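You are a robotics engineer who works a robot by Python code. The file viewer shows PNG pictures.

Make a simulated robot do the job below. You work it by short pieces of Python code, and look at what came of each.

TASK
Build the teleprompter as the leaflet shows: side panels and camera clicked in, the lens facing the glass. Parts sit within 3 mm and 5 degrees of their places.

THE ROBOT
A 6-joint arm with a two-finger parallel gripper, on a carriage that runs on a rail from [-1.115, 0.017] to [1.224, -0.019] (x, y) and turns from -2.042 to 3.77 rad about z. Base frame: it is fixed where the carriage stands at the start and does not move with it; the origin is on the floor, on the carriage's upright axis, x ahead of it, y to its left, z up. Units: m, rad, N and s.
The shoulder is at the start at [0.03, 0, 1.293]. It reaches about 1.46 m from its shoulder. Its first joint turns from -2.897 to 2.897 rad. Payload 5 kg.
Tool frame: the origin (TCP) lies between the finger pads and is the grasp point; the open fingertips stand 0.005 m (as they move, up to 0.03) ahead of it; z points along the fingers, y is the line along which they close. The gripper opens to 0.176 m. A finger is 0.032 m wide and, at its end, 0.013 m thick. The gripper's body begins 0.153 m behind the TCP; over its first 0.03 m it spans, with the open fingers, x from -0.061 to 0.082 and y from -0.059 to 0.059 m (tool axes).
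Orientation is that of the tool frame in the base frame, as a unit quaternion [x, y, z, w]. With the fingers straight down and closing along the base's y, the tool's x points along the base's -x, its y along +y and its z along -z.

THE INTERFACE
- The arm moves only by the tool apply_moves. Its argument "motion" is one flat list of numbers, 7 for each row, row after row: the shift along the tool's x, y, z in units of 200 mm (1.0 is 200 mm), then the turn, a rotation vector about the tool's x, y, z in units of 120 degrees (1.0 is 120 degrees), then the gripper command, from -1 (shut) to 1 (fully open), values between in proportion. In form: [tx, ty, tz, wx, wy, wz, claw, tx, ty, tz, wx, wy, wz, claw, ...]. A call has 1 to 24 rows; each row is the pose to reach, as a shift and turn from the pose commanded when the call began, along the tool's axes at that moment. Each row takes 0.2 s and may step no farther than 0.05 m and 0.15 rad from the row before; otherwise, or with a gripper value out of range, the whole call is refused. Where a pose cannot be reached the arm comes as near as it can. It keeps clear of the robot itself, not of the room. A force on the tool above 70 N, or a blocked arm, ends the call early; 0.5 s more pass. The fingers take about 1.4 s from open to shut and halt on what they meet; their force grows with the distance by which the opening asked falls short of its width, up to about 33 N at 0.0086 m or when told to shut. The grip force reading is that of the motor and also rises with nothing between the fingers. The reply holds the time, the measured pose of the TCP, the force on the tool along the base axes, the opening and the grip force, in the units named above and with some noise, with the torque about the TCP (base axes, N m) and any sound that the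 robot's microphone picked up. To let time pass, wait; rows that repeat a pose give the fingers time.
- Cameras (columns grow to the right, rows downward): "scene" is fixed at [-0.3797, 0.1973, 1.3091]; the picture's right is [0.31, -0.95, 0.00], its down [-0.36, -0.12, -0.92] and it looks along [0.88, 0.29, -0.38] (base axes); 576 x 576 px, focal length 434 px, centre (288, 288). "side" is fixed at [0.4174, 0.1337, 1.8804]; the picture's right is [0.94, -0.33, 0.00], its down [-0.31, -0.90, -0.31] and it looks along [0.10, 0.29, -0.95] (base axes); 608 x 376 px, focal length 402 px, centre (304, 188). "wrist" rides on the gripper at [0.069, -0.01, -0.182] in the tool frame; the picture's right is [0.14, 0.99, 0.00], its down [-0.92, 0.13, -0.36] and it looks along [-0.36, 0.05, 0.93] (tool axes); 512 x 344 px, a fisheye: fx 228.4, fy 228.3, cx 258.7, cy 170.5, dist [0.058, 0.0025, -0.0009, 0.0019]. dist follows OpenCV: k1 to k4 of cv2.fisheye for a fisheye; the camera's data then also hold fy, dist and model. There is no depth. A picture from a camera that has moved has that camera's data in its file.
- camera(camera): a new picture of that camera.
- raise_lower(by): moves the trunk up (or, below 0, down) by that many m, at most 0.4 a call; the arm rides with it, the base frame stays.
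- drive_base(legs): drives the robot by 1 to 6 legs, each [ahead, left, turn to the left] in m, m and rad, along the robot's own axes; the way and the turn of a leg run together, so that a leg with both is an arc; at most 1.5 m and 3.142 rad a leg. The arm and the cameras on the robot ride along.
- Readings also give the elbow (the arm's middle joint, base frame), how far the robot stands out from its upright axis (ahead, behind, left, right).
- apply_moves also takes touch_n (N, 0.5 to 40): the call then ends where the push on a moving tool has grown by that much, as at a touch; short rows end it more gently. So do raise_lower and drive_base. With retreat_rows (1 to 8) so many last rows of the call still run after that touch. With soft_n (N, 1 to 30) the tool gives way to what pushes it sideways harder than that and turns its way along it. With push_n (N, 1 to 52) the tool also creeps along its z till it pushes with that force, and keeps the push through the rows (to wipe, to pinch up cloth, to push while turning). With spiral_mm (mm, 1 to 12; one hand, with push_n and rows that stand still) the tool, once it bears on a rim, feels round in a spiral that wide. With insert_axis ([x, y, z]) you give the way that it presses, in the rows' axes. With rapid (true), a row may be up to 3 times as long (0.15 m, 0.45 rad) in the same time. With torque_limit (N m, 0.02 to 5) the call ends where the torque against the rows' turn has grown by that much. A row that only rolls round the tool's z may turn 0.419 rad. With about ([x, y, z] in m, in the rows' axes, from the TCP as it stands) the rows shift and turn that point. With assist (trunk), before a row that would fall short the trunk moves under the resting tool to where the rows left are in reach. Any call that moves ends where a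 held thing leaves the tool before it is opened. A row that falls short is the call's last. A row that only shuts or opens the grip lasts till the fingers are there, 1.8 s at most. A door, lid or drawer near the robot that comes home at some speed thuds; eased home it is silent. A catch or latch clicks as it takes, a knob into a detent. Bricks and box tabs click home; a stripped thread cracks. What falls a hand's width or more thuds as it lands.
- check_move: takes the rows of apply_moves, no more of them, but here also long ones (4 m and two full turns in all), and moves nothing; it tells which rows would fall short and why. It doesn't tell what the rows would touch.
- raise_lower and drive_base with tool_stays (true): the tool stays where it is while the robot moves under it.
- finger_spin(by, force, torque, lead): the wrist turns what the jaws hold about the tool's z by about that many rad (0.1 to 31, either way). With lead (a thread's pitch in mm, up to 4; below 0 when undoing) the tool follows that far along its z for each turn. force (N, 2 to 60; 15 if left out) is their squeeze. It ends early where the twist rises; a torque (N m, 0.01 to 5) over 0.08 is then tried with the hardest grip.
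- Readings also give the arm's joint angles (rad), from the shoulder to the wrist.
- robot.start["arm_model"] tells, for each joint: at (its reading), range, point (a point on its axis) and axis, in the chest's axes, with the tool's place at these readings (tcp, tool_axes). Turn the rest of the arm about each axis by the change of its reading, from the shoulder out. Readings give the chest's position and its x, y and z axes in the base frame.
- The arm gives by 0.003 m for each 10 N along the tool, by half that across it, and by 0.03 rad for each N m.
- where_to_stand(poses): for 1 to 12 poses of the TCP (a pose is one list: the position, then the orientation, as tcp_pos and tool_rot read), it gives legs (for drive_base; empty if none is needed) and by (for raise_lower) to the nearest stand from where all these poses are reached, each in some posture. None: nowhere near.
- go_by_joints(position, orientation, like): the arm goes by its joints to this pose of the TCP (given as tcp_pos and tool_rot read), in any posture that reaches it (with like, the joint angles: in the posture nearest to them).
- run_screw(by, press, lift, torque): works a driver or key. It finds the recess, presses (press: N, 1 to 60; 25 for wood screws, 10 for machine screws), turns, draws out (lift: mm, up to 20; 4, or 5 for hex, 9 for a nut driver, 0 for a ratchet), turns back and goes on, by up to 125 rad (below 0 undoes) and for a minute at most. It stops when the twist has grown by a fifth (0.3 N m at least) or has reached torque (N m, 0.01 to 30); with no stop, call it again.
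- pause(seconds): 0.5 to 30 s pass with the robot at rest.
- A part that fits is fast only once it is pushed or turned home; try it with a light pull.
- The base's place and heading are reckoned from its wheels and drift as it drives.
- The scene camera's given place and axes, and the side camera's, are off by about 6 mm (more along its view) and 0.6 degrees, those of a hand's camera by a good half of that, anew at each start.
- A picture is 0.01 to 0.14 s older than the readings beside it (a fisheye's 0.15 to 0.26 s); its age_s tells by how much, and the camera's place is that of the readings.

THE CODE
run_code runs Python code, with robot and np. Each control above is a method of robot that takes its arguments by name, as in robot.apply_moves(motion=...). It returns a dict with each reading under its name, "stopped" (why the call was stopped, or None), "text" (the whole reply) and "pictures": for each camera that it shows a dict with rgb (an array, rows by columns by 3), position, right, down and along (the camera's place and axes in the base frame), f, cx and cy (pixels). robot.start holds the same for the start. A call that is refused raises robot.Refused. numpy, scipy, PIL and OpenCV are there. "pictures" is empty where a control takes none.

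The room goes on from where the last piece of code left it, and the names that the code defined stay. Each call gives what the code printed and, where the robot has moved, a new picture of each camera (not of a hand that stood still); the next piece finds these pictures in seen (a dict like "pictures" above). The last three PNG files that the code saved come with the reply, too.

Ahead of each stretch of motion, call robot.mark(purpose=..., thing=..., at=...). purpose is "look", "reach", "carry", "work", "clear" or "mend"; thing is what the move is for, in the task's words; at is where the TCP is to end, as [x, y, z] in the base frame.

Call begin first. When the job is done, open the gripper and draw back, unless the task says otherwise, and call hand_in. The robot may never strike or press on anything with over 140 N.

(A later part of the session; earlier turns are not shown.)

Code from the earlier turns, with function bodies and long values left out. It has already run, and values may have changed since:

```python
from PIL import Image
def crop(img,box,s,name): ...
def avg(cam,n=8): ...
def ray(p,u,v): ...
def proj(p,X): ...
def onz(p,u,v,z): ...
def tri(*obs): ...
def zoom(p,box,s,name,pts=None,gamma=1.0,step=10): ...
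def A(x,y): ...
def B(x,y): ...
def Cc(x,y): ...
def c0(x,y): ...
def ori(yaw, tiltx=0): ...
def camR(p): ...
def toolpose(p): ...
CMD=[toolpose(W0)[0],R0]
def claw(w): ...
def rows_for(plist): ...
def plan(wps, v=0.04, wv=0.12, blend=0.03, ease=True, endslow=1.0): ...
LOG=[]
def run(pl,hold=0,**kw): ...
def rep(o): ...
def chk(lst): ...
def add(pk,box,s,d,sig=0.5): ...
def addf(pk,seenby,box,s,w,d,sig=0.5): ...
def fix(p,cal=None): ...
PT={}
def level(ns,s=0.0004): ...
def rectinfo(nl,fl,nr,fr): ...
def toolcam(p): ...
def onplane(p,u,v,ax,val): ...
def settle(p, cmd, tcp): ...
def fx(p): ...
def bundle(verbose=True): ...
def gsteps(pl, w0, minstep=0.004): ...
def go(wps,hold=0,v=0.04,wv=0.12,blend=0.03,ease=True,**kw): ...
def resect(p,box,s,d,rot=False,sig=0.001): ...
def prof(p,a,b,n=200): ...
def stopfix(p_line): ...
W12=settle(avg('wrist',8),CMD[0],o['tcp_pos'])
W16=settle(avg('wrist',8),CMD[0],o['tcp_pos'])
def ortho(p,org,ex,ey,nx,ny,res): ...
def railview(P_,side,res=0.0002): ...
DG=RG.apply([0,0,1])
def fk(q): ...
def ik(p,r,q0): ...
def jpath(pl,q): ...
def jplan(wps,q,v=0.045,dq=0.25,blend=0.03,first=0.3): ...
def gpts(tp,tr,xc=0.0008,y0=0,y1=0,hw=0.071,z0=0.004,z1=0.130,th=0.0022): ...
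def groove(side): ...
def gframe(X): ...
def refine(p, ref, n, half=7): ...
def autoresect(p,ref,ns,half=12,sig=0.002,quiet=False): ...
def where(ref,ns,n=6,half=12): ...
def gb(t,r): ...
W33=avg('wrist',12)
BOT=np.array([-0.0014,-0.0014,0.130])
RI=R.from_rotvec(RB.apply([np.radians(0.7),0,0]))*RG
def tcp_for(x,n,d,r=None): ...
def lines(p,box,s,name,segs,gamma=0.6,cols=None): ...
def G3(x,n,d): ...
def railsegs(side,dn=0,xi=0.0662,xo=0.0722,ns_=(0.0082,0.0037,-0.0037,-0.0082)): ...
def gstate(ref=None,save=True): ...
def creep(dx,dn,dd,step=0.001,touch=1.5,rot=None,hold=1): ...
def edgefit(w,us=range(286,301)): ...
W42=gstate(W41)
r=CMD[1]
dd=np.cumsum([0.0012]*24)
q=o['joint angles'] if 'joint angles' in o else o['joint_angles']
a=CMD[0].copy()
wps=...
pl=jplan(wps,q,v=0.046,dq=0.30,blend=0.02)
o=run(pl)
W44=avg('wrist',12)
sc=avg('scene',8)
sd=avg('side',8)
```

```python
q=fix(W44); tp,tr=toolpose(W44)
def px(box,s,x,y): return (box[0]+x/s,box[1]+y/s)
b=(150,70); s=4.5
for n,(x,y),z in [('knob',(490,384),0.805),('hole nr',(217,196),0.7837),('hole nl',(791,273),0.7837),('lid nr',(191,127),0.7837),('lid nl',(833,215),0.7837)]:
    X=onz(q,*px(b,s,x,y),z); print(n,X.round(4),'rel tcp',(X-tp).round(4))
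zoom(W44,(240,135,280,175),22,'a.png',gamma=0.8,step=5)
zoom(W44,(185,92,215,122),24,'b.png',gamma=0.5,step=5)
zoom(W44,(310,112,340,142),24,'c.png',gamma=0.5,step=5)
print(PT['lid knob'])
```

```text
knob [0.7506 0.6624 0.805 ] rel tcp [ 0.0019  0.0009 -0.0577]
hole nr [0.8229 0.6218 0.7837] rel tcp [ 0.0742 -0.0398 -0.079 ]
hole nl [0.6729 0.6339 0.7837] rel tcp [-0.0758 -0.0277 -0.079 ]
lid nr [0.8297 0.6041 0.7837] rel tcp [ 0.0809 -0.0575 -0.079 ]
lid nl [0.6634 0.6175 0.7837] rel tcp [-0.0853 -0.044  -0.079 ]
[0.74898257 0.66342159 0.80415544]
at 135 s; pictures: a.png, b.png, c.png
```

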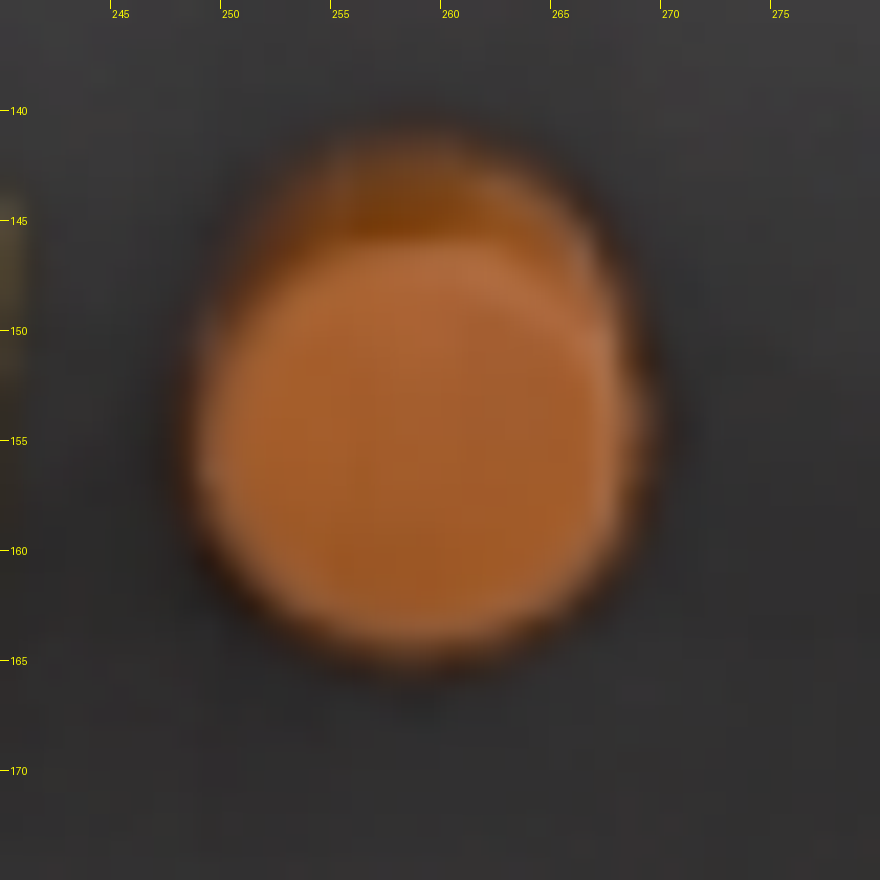

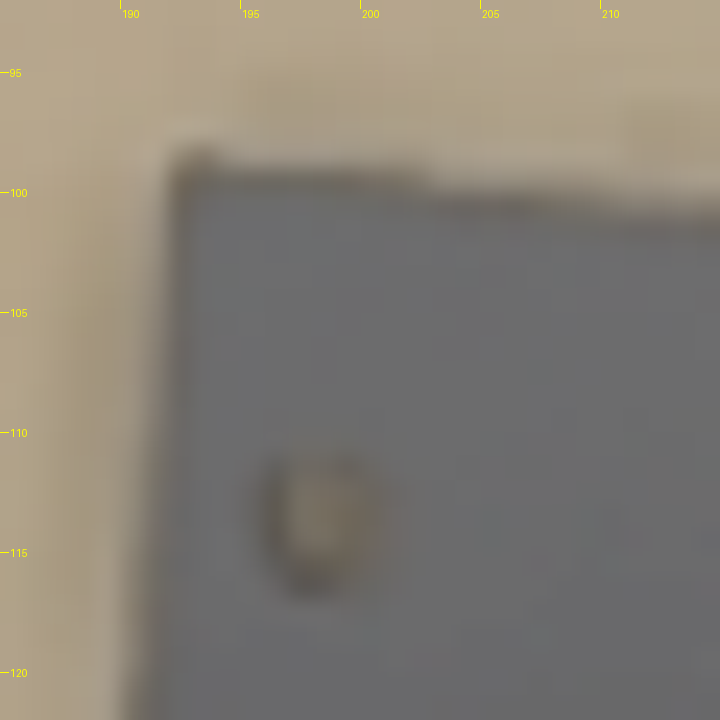

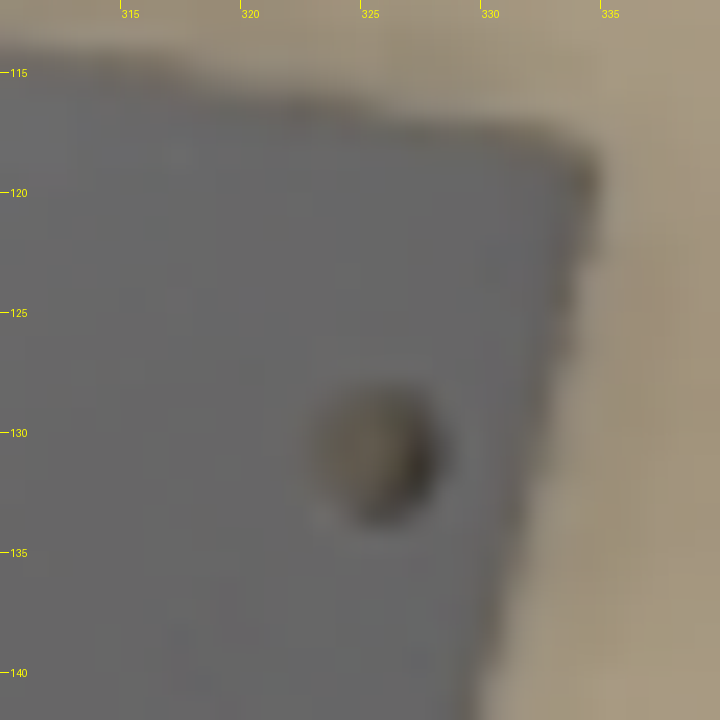

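```python
robot.mark(purpose='reach',thing='lid',at=[0.7505,0.663,0.8175])
o=go([((0.7505,0.6635,0.8175),ori(85.3),0.036)],v=0.012,touch_n=3); 
print(o['tcp_pos'],o['force'],o['stopped'])
if not o['stopped']:
    o=run([(CMD[0],CMD[1],0.0)],hold=1); rep(o)
W45=avg('wrist',16)
zoom(W45,(150,70,370,250),4.5,'w.png',gamma=0.7,step=10)
```

```text
[0.7497, 0.6632, 0.8171] [0.1, 0.6, 0.3] None
t: 138.1
tcp_pos: [0.7497, 0.6632, 0.8171]
tool_rot: [-0.678, 0.735, 0.003, -0.003]
force: [0.0, 0.1, 0.0]
mean force: [0.28, 0.04, -0.21]
torque: [-0.01, 0.0, 0.0]
grip_width: 0.0218
gripper_force: 32.3
joint angles: [-0.742, 1.236, 0.0, 1.159, 0.009, 0.752, -0.756]
elbow: [0.4937, 0.4246, 1.4626]
joints allow a turn about the tool's z of: [3.665, -2.269]
trunk travel left (down, up): [-0.26, 0.09]
robot x, y, heading: [0.002, -0.0037, -0.004]
stands out: [1.456, 1.347, 0.734, 0.247]
chest position: [-0.0004, 0.0007, 1.2931]
chest axes: [[1.0, 0.0, 0.0], [0.0, 1.0, 0.0], [0.0, 0.0, 1.0]]
camTCP [0.7491 0.6627 0.816 ] cmd [0.7505 0.6635 0.8175] rot err deg [0.12 0.45 0.19]
at 138 s; pictures: scene, wrist, side, w.png
```

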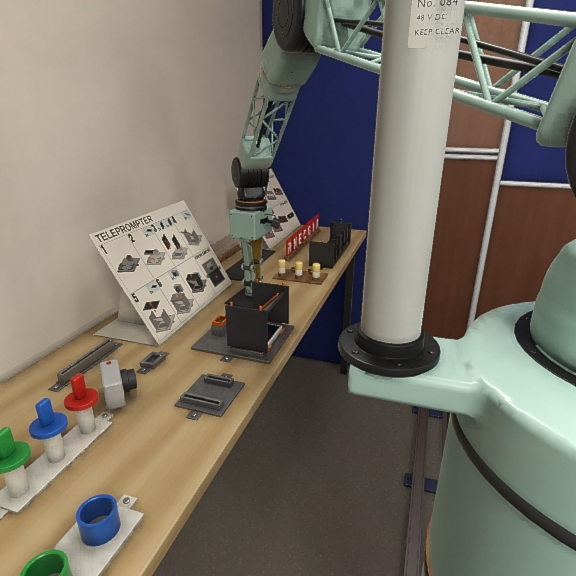

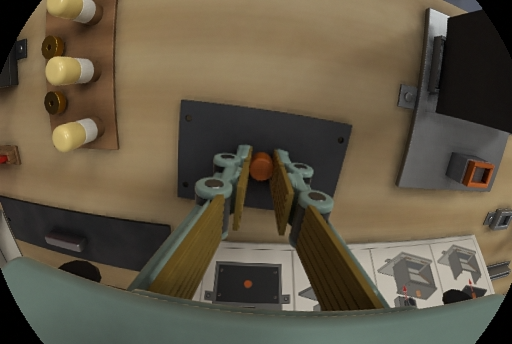

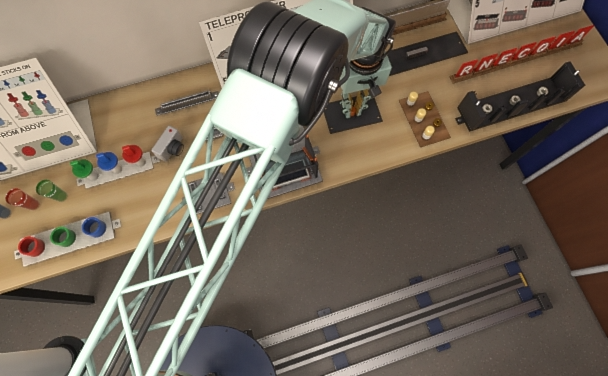

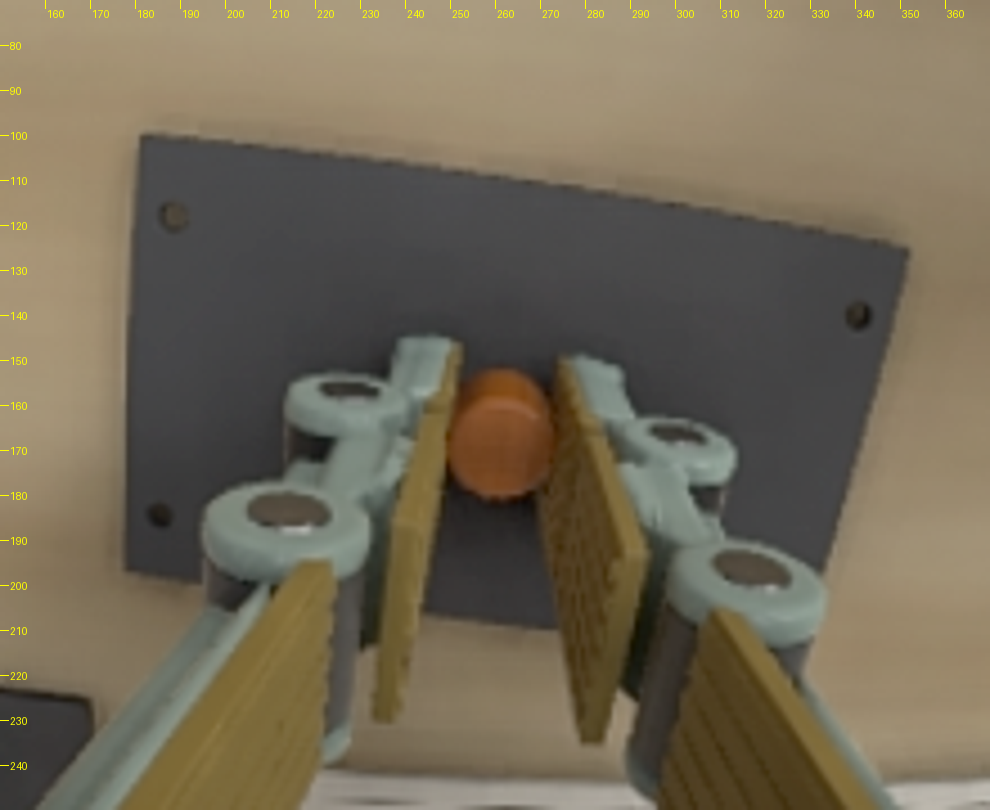

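```python
def blob(p,uv,rad=5,dark=True):
    # centroid of a spot that differs from its ring
    im=p['rgb'].astype(float); u0,v0=uv
    for _ in range(4):
        U,V=np.meshgrid(np.arange(int(u0)-rad-3,int(u0)+rad+4),np.arange(int(v0)-rad-3,int(v0)+rad+4))
        rr=np.hypot(U+0.5-u0,V+0.5-v0); pa=im[V,U]; bg=np.median(pa[(rr>rad)&(rr<rad+2)],0)
        d=np.linalg.norm(pa-bg,axis=2); w=np.clip((d-5)/8,0,1)*(rr<=rad)
        u0,v0=((U+0.5)*w).sum()/w.sum(),((V+0.5)*w).sum()/w.sum()
    return u0,v0,np.sqrt(w.sum()/np.pi)*2
b=(150,70); s=4.5
H={'nr':(174,216),'nl':(858,315),'fr':(159,515)}
q=fix(W45); tp,tr=toolpose(W45); HW={}
for n,xy in H.items():
    u=px(b,s,*xy); bl=blob(W45,u); HW[n]=onz(q,*u,0.7837); print(n,np.round(u,1),np.round(bl,1),HW[n].round(4),tr.inv().apply(HW[n]-tp).round(4))
print(np.linalg.norm(HW['nr']-HW['nl']),np.linalg.norm(HW['nr']-HW['fr']))
zoom(W45,(176,106,200,130),30,'a.png',gamma=0.5,step=2,pts=[px(b,s,*H['nr'])])
zoom(W45,(329,128,353,152),30,'b.png',gamma=0.5,step=2,pts=[px(b,s,*H['nl'])])
zoom(W45,(173,172,197,196),30,'c.png',gamma=0.5,step=2,pts=[px(b,s,*H['fr'])])
```

```text
nr [188.7 118. ] [188.5 118.4   7.3] [0.8208 0.6217 0.7837] [ 0.0353 -0.075   0.0316]
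nl [340.7 140. ] [340.9 140.4   7. ] [0.6711 0.6342 0.7837] [0.0346 0.0752 0.0328]
fr [185.3 184.4] [185.5 184.7   6.3] [0.8273 0.692  0.7837] [-0.0353 -0.0759  0.0317]
0.1501761800401346 0.07058204848255882
at 138 s; pictures: a.png, b.png, c.png
```

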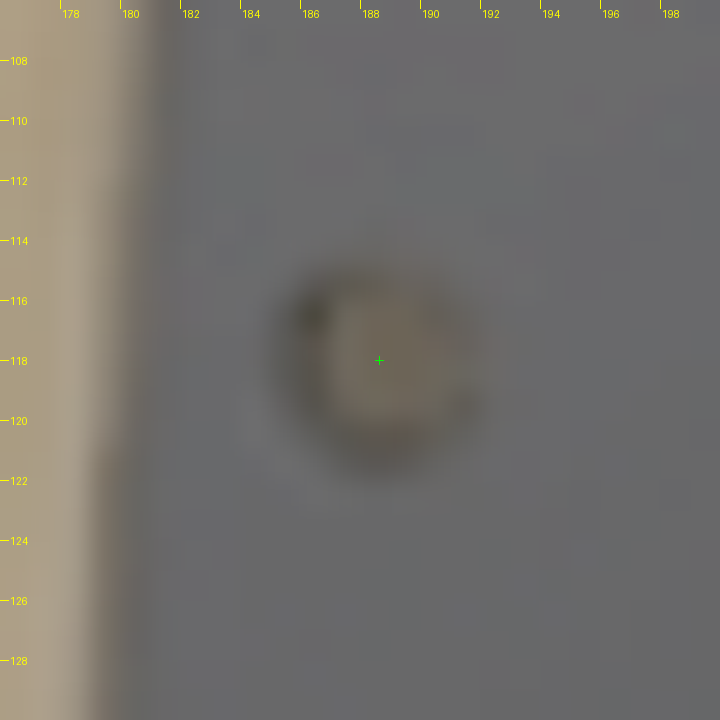

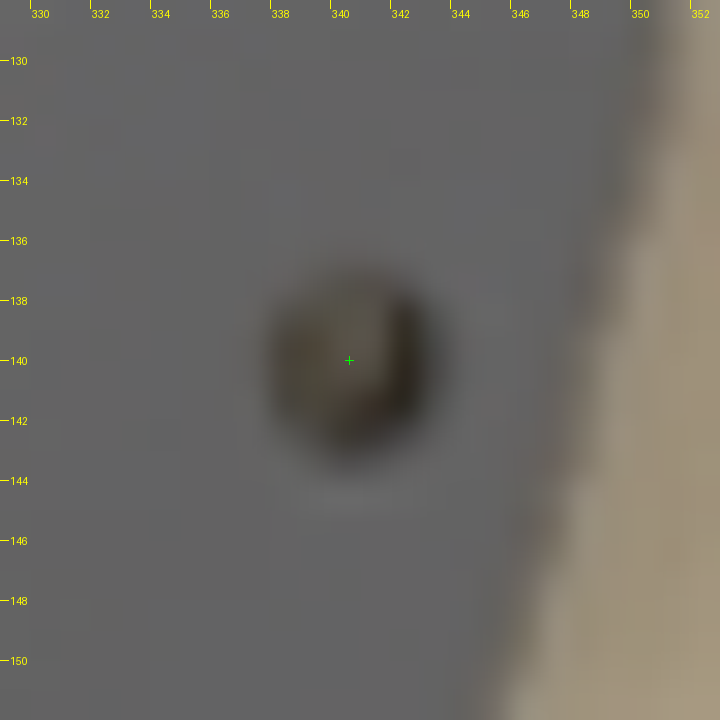

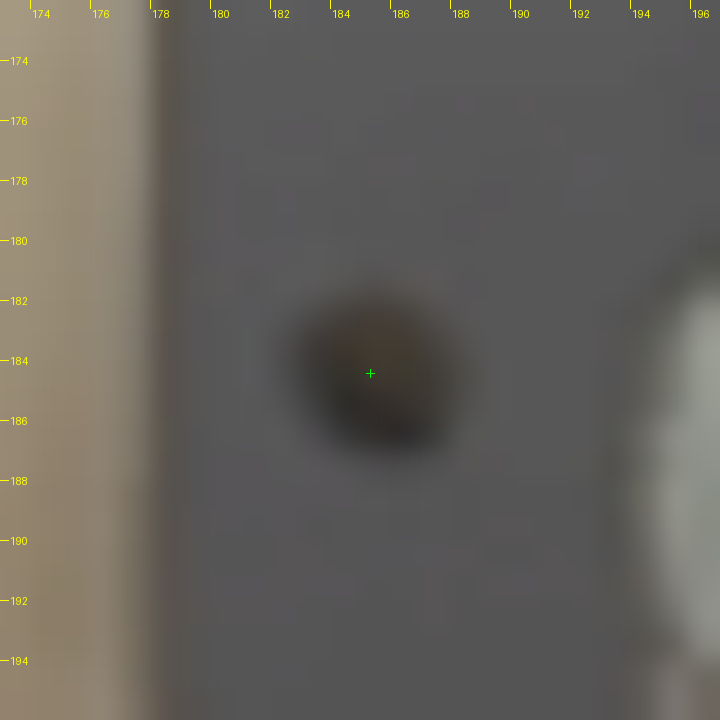

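```python
robot.mark(purpose='carry',thing='lid',at=[0.498,0.5432,0.94])
q_=LOG[-1]['joint angles'] if 'joint angles' in LOG[-1] else LOG[-1]['joint_angles']
RL=ori(89.3); c=CMD[0]
wps=[((c[0],c[1],0.87),ori(85.3),0.0),((0.70,0.63,0.98),ori(86.5),0.0),((0.4985,0.5436,0.985),RL,0.0),((0.4982,0.5434,0.966),RL,0.0)]
pl=jplan(wps,q_,v=0.044,dq=0.28,blend=0.02)
pl+=[(np.array([0.4982,0.5434,z]),RL,0.0) for z in (0.962,0.9585,0.956,0.9548)]
print(len(pl)); print(np.array([a[0] for a in pl]).round(3))
ck=robot.check_move(motion=rows_for(pl[:24]))['text']; print(ck)
if 'every row' in ck:
    o=run(pl); rep(o)
    W46=avg('wrist',16)
    zoom(W46,(150,60,400,250),4,'w.png',gamma=0.7,step=10)
```

```text
16
[[0.75  0.664 0.829]
 [0.75  0.663 0.855]
 [0.74  0.657 0.893]
 [0.723 0.645 0.93 ]
 [0.705 0.633 0.968]
 [0.669 0.617 0.981]
 [0.63  0.6   0.982]
 [0.59  0.583 0.983]
 [0.55  0.566 0.984]
 [0.516 0.551 0.984]
 [0.498 0.543 0.975]
 [0.498 0.543 0.966]
 [0.498 0.543 0.962]
 [0.498 0.543 0.958]
 [0.498 0.543 0.956]
 [0.498 0.543 0.955]]
every row is in reach
t: 141.8
tcp_pos: [0.4994, 0.5415, 0.9546]
tool_rot: [-0.701, 0.713, 0.0, -0.001]
force: [-0.4, -0.1, -0.9]
torque: [-0.02, -0.03, -0.02]
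grip_width: 0.0218
gripper_force: 32.7
joint angles: [-0.857, 0.81, 0.0, 1.951, 0.002, 0.382, -0.698]
elbow: [0.3595, 0.3767, 1.709]
joints allow a turn about the tool's z of: [3.665, -2.269]
trunk travel left (down, up): [-0.26, 0.09]
robot x, y, heading: [0.002, -0.0037, -0.004]
stands out: [1.456, 1.347, 0.613, 0.247]
chest position: [-0.0004, 0.0007, 1.2931]
chest axes: [[1.0, 0.0, 0.0], [0.0, 1.0, 0.0], [0.0, 0.0, 1.0]]
camTCP [0.4983 0.5404 0.9545] cmd [0.4982 0.5434 0.9548] rot err deg [-0.    0.18 -0.23]
at 142 s; pictures: scene, wrist, side, w.png
```

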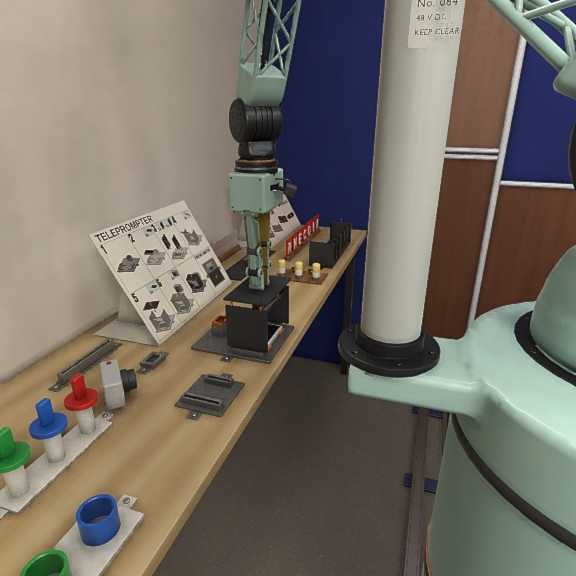

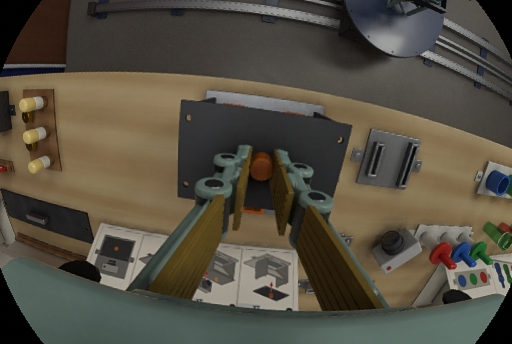

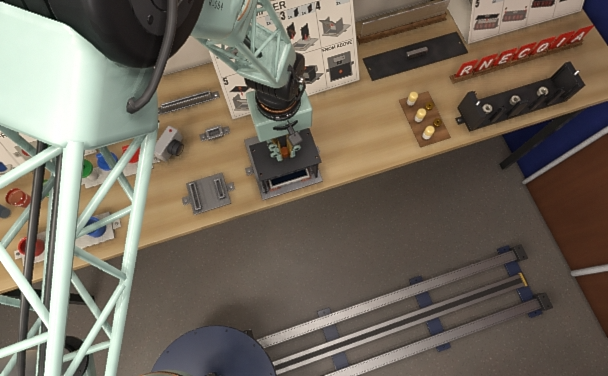

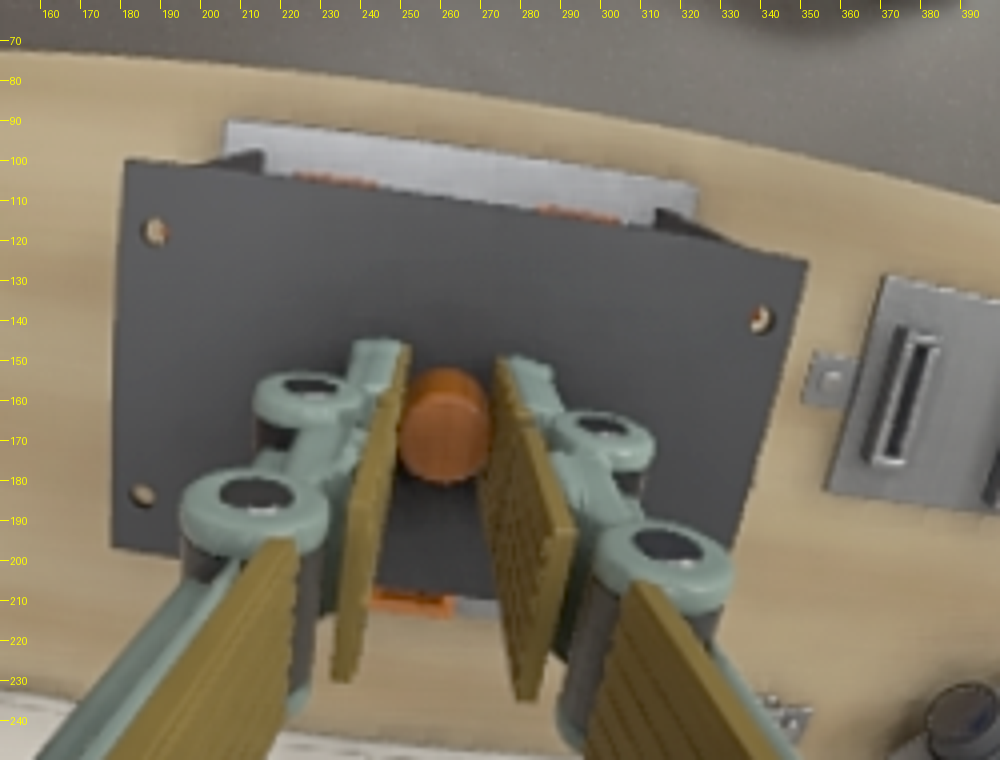

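```python
ln=['base near-left','base near-right','rack screwR','rack screwL','rack near-left','rack near-right','cam button','sock screwL']
PINS=[PT[n] for n in ['PR pin near','PL pin near','PR pin far','PL pin far']]
HT={'nr':np.array([0.035,-0.0750,0.0317]),'nl':np.array([0.0343,0.0752,0.0327]),'fr':np.array([-0.0353,-0.0755,0.0317]),'fl':np.array([-0.036,0.0747,0.0327])}
def lstate(ref,n=16):
    w=avg('wrist',n); t=autoresect(w,ref,ln,half=7,sig=0.0015); r=toolpose(w)[1]
    print('tcp',t.round(4),'rot err',np.degrees((r*RL.inv()).as_rotvec()).round(2))
    E=[]
    for k,P in zip(['nr','nl','fr','fl'],PINS):
        h=t+r.apply(HT[k]); E.append(h-P); print(k,(h-P).round(4))
    print('mean',np.mean(E,0).round(4))
    q=fx(w); ims=[]
    for k,P in zip(['nr','nl','fr'],PINS):
        u,v=proj(q,t+r.apply(HT[k])); bx=(int(u)-9,int(v)-9,int(u)+10,int(v)+10)
        ang=np.linspace(0,2*np.pi,13); ring=P+0.003*np.c_[np.cos(ang),np.sin(ang),0*ang]
        zoom(w,bx,20,'tmp.png',gamma=0.7,step=5,pts=proj(q,ring)); ims.append(np.array(Image.open('tmp.png')))
    Image.fromarray(np.hstack(ims)).save('holes.png'); return w
for ref in (W16,W12): W46=lstate(ref)
zoom(W46,(150,60,450,290),3.5,'w.png',gamma=0.7,step=20,pts=proj(fx(W46),np.array([PT[n] for n in ln])))
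sc=avg('scene',8); zoom(sc,(210,265,310,325),10,'sc.png',gamma=0.6)
```

```text
['base near-left', 'rack screwR', 'rack screwL', 'rack near-left', 'rack near-right', 'cam button']
off [ 1.7  1.5 -0.2] res px [ 1.2  0.2  0.4 -0.5 -0.  -0.7 -0.3 -0.7 -0.1  0.3 -1.9  1.3]
tcp [0.5    0.542  0.9543] rot err [-0.    0.18 -0.23]
nr [ 0.0028 -0.0013  0.0105]
nl [0.0015 0.0003 0.0102]
fr [ 0.0027 -0.0011  0.0107]
fl [ 0.0017 -0.0005  0.0101]
mean [ 0.0022 -0.0006  0.0104]
['base near-left', 'base near-right', 'rack screwR', 'rack near-right', 'cam button']
off [ 1.   1.9 -0.4] res px [ 0.1 -0.2 -0.1  0.   0.1  0.1 -0.2  0.4 -0.1 -0.2]
tcp [0.4994 0.5424 0.9541] rot err [-0.    0.18 -0.23]
nr [ 0.0021 -0.001   0.0103]
nl [0.0008 0.0007 0.0099]
fr [ 0.002  -0.0007  0.0105]
fl [ 0.001  -0.0001  0.0098]
mean [ 0.0015 -0.0003  0.0101]
at 142 s; pictures: holes.png, w.png, sc.png
```

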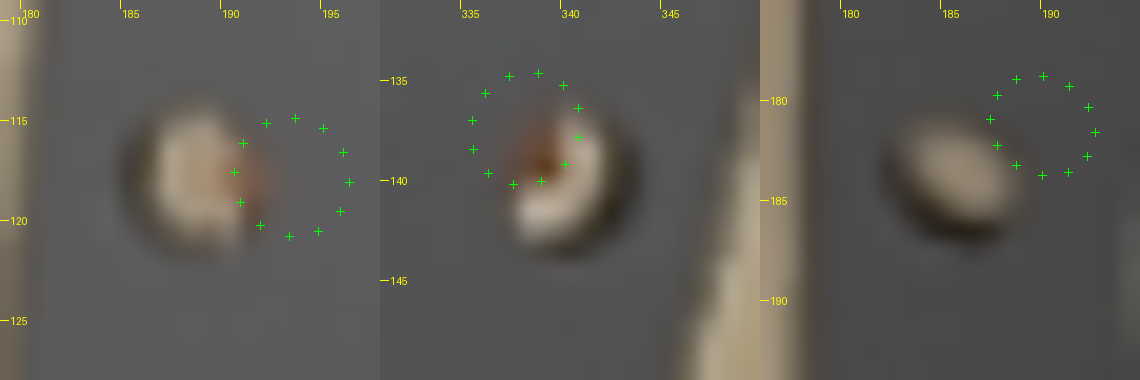

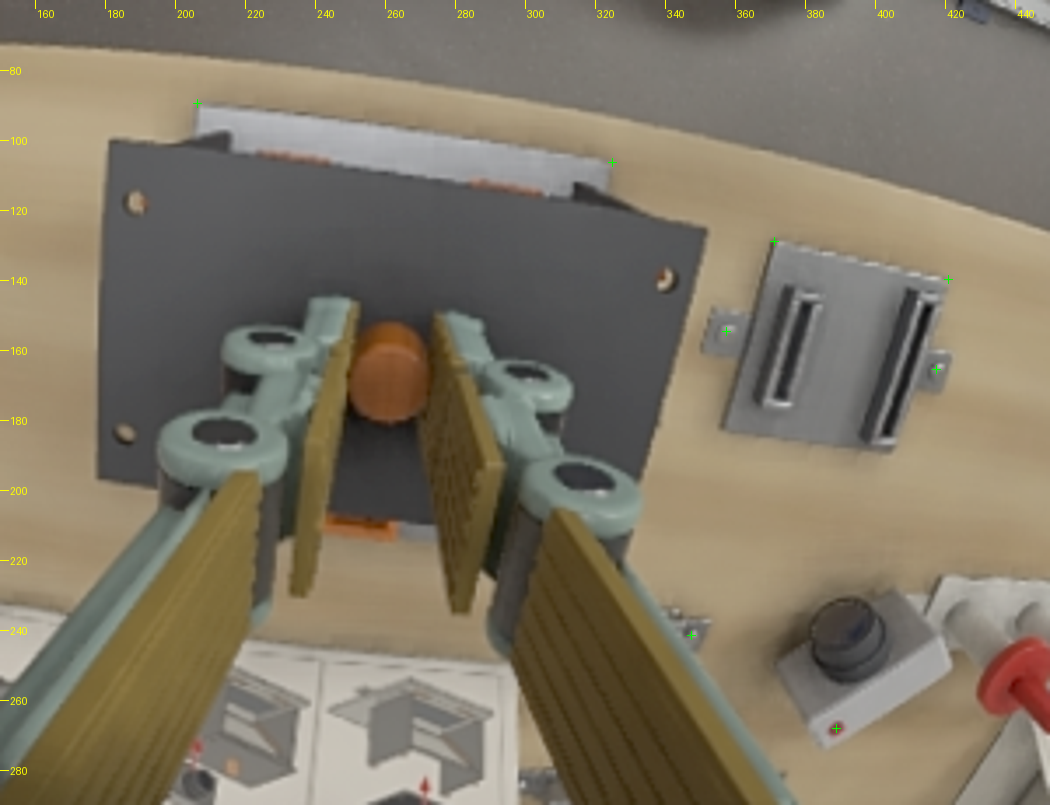

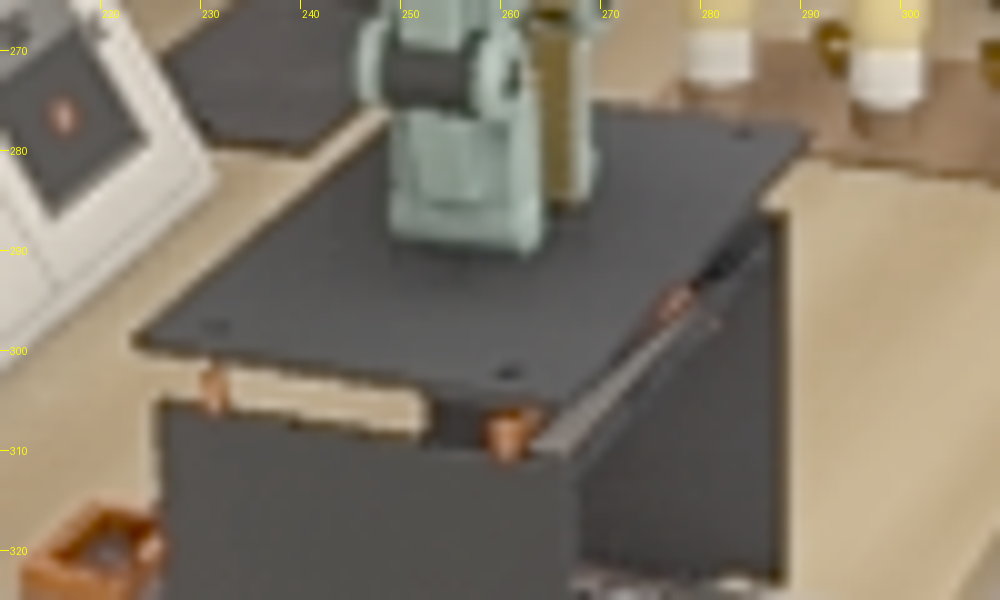

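```python
RL2=ori(89.65)
a=CMD[0].copy(); b=a+[-0.0013,0.0003,-0.0042]
o=go([(b,RL2,0.0)],v=0.001,wv=0.003,ease=False,touch_n=2,hold=1); print(o['tcp_pos'],o['force'],o['stopped'])
W47=lstate(W46)
```

```text
[0.4964, 0.5435, 0.95] [0.2, -0.8, -1.5] None
['base near-left', 'base near-right', 'rack screwR', 'rack screwL', 'rack near-left', 'rack near-right', 'cam button']
off [0.2 1.  0.1] res px [-0.1 -0.2  0.3 -0.5 -0.1  0.3  0.2  0.2 -0.4  0.2  0.2 -0.  -0.2  0.2]
tcp [0.4961 0.5444 0.95  ] rot err [0.04 0.   0.4 ]
nr [-0.0006  0.0019  0.0065]
nl [-0.002   0.002   0.0056]
fr [-0.0015  0.0022  0.0067]
fl [-0.0025  0.0011  0.0056]
mean [-0.0017  0.0018  0.0061]
at 143 s; pictures: scene, wrist, side, tmp.png, holes.png
```

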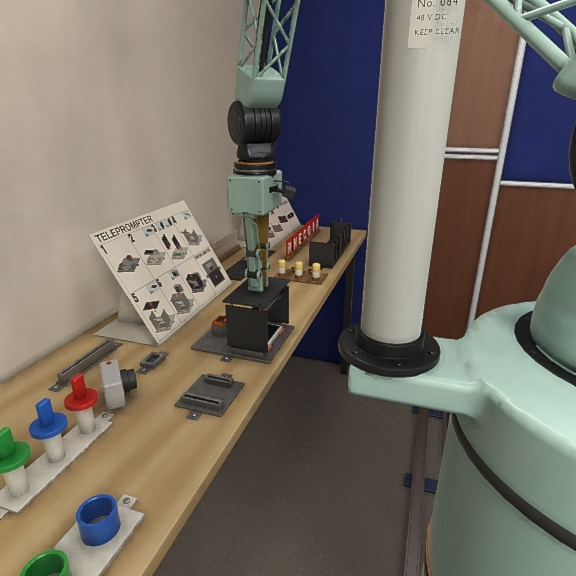

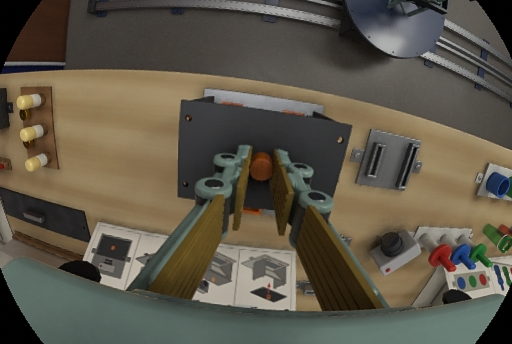

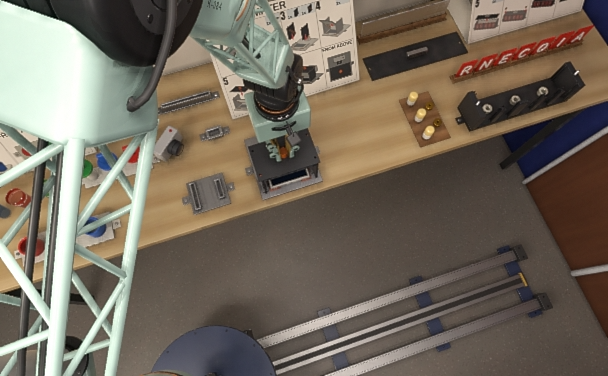

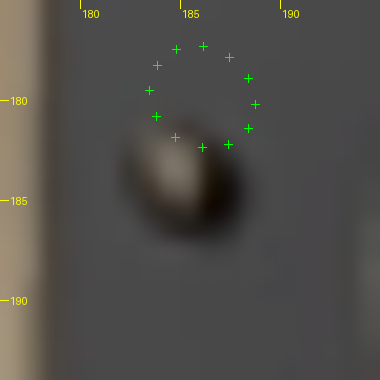

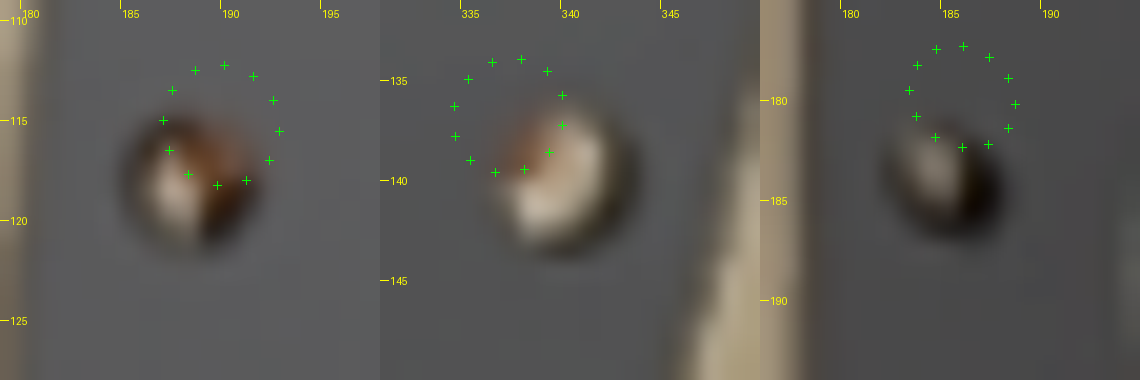

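```python
RL2=ori(89.55)
a=CMD[0].copy(); b=np.array([0.4978,0.5427,a[2]-0.0008])
o=go([(b,RL2,0.0)],v=0.0005,wv=0.003,ease=False,touch_n=2,hold=1); print(o['tcp_pos'],o['force'],o['stopped'],[l for l in o['text'].split('\n') if 'joint ang' in l],[l for l in LOG[-2]['text'].split('\n') if 'joint ang' in l])
W48=lstate(W46)
```

```text
[0.4982, 0.5425, 0.9486] [-0.5, -0.4, -1.3] None ['joint angles: [-0.86, 0.819, 0.0, 1.953, 0.0, 0.374, -0.705]'] ['joint angles: [-0.862, 0.815, 0.0, 1.953, 0.0, 0.375, -0.702]']
['base near-left', 'base near-right', 'rack screwR', 'rack screwL', 'rack near-left', 'rack near-right', 'cam button', 'sock screwL']
off [ 0.6 -0.9  0.8] res px [-0.   0.  -0.   0.2  0.1 -0.3  0.3 -0.4  0.1  0.1 -0.  -0.  -0.  -0.1 -0.3  0.4]
tcp [0.4977 0.5432 0.9481] rot err [-0.03  0.14  0.23]
nr [0.0008 0.0005 0.0044]
nl [-0.0006  0.001   0.0039]
fr [0.0001 0.0008 0.0046]
fl [-0.0009  0.0001  0.0038]
mean [-0.0002  0.0006  0.0042]
at 144 s; pictures: scene, wrist, side, tmp.png, holes.png
```

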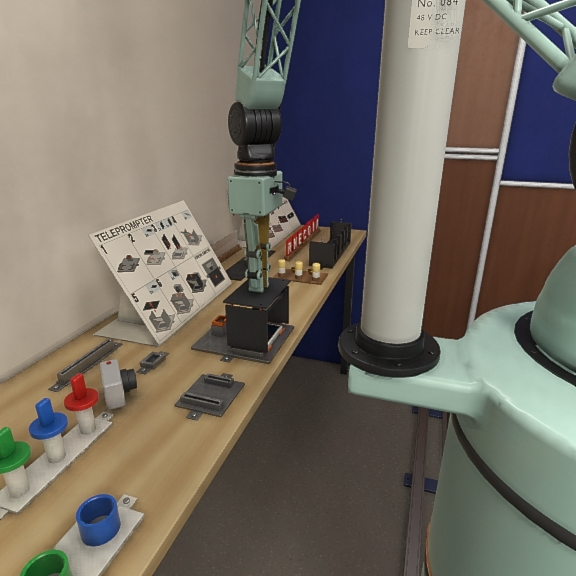

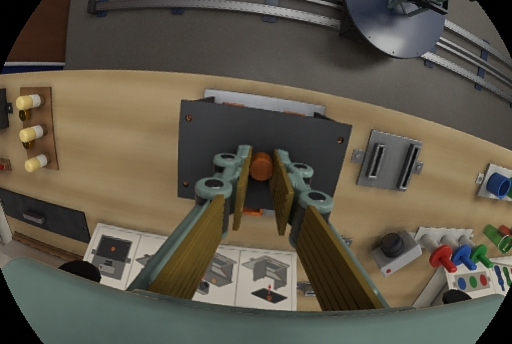

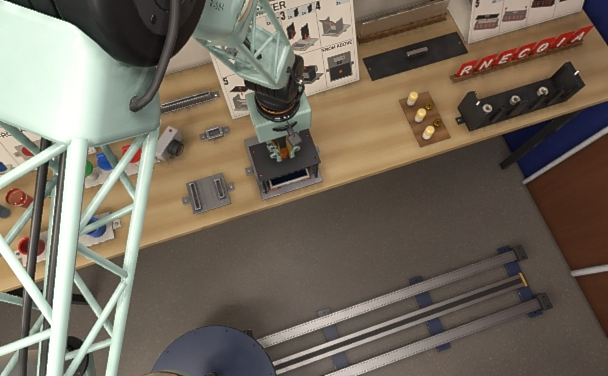

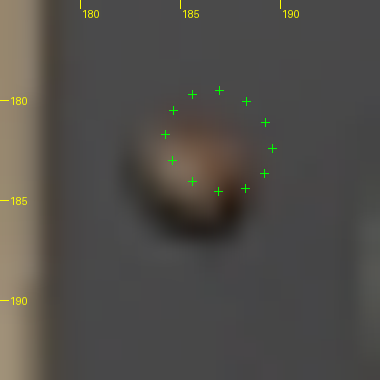

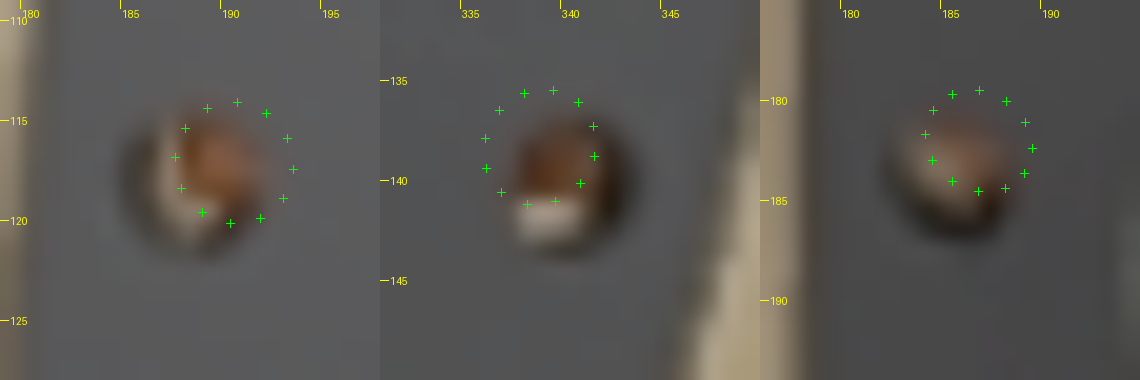

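```python
a=CMD[0].copy(); b1=a+[-0.0001,-0.0003,-0.001]; b=b1+[0,0,-0.0115]
pl=[(b1,RL2,0.0)]+[(b1+[0,0,-0.0009*i],RL2,0.0) for i in range(1,14)]
o=run(pl,touch_n=3)
if o['stopped']: stopfix((b1,b,RL2))
print(o['text'])
W49=lstate(W48); print(CMD[0])
sc=avg('scene',8); zoom(sc,(210,265,310,325),10,'sc.png',gamma=0.6)
```

```text
STOPPED stopped in row 13: the force on the tool changed by as much as was asked; the commanded pose now lies on the row's line, as far along as the tool got
t: 147.5
tcp_pos: [0.4982, 0.5435, 0.9401]
tool_rot: [-0.705, 0.709, 0.001, -0.002]
force: [0.9, 0.0, -0.2]
torque: [0.03, 0.11, 0.0]
grip_width: 0.0218
gripper_force: 32.8
joint angles: [-0.859, 0.831, 0.0, 1.95, 0.007, 0.367, -0.71]
elbow: [0.3614, 0.3848, 1.6987]
joints allow a turn about the tool's z of: [3.665, -2.269]
trunk travel left (down, up): [-0.26, 0.09]
robot x, y, heading: [0.002, -0.0037, -0.004]
stands out: [1.456, 1.347, 0.615, 0.247]
chest position: [-0.0003, 0.0007, 1.2931]
chest axes: [[1.0, -0.0001, 0.0], [0.0001, 1.0, 0.0], [0.0, 0.0, 1.0]]
stopped in row 13: the force on the tool changed by as much as was asked; the commanded pose now lies on the row's line, as far along as the tool got
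['base near-left', 'base near-right', 'rack screwR', 'rack screwL', 'rack near-left', 'rack near-right', 'cam button', 'sock screwL']
off [ 0.8  0.7 -0.7] res px [-0.2  0.1  0.2 -0.1 -0.2 -0.1 -0.   0.2 -0.2  0.2  0.2 -0.3  0.1  0.2 -0.  -0. ]
tcp [0.498 0.544 0.94 ] rot err [-0.15  0.25  0.27]
nr [ 0.001   0.0013 -0.0037]
nl [-0.0004  0.0016 -0.0039]
fr [ 0.0003  0.0015 -0.0037]
fl [-0.0007  0.0008 -0.0042]
mean [ 0.0001  0.0013 -0.0039]
[0.4977     0.5424     0.94043204]
at 148 s; pictures: scene, wrist, side, tmp.png, holes.png, sc.png
```

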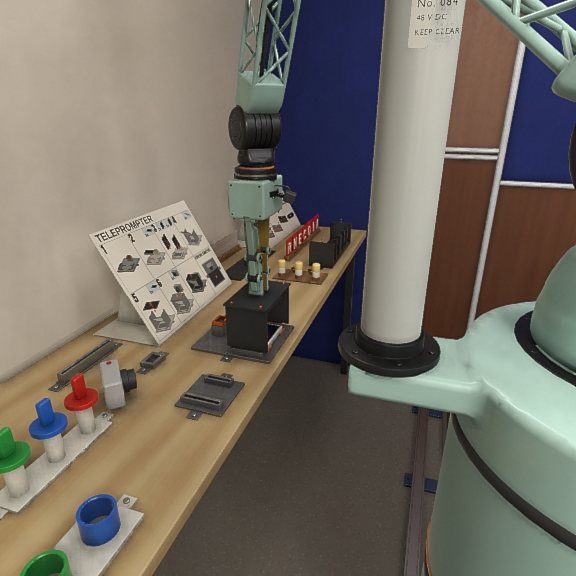

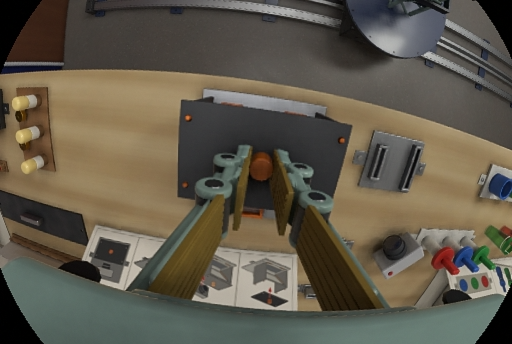

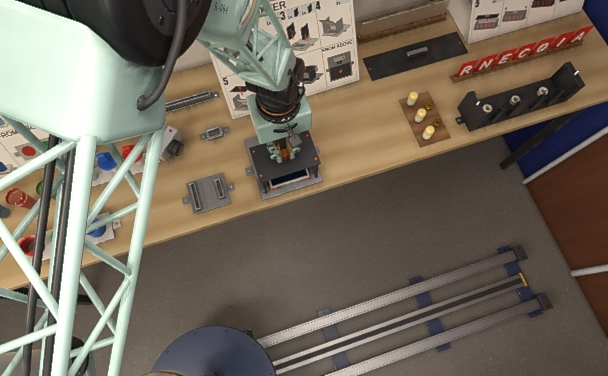

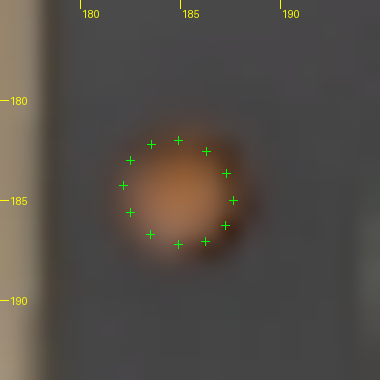

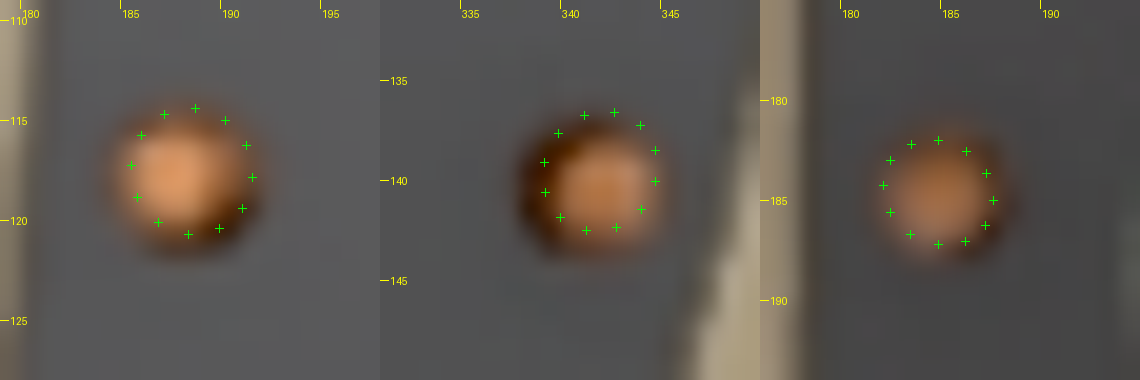

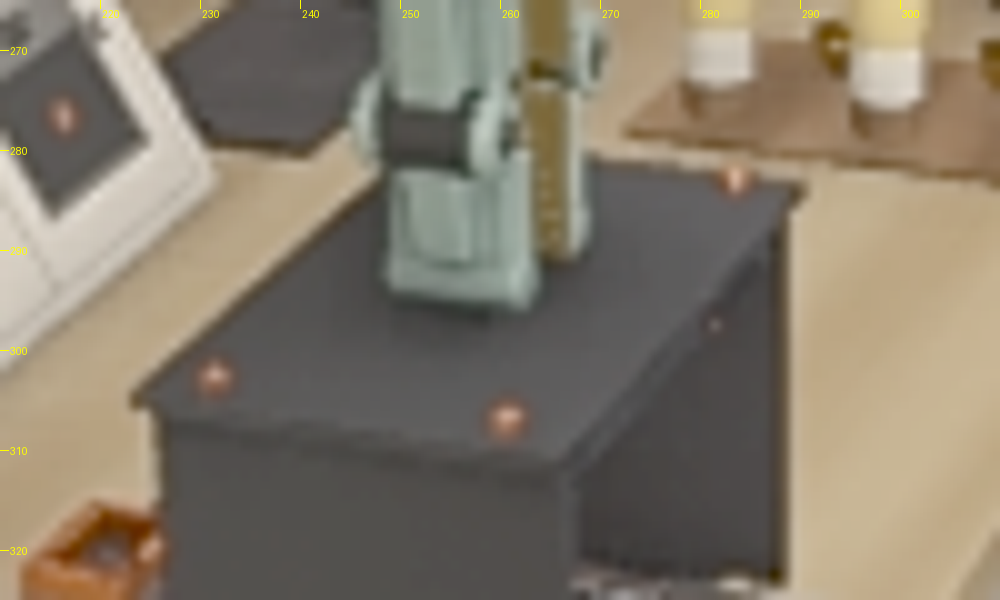

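```python
zoom(W49,(360,215,440,290),11,'a.png',gamma=0.7,step=10)
sc=avg('scene',16); zoom(sc,(85,345,175,420),11,'b.png',gamma=0.8,step=10)
zoom(W33,(110,20,210,120),9,'c.png',gamma=0.7,step=10)
```

```text
at 148 s; pictures: a.png, b.png, c.png
```

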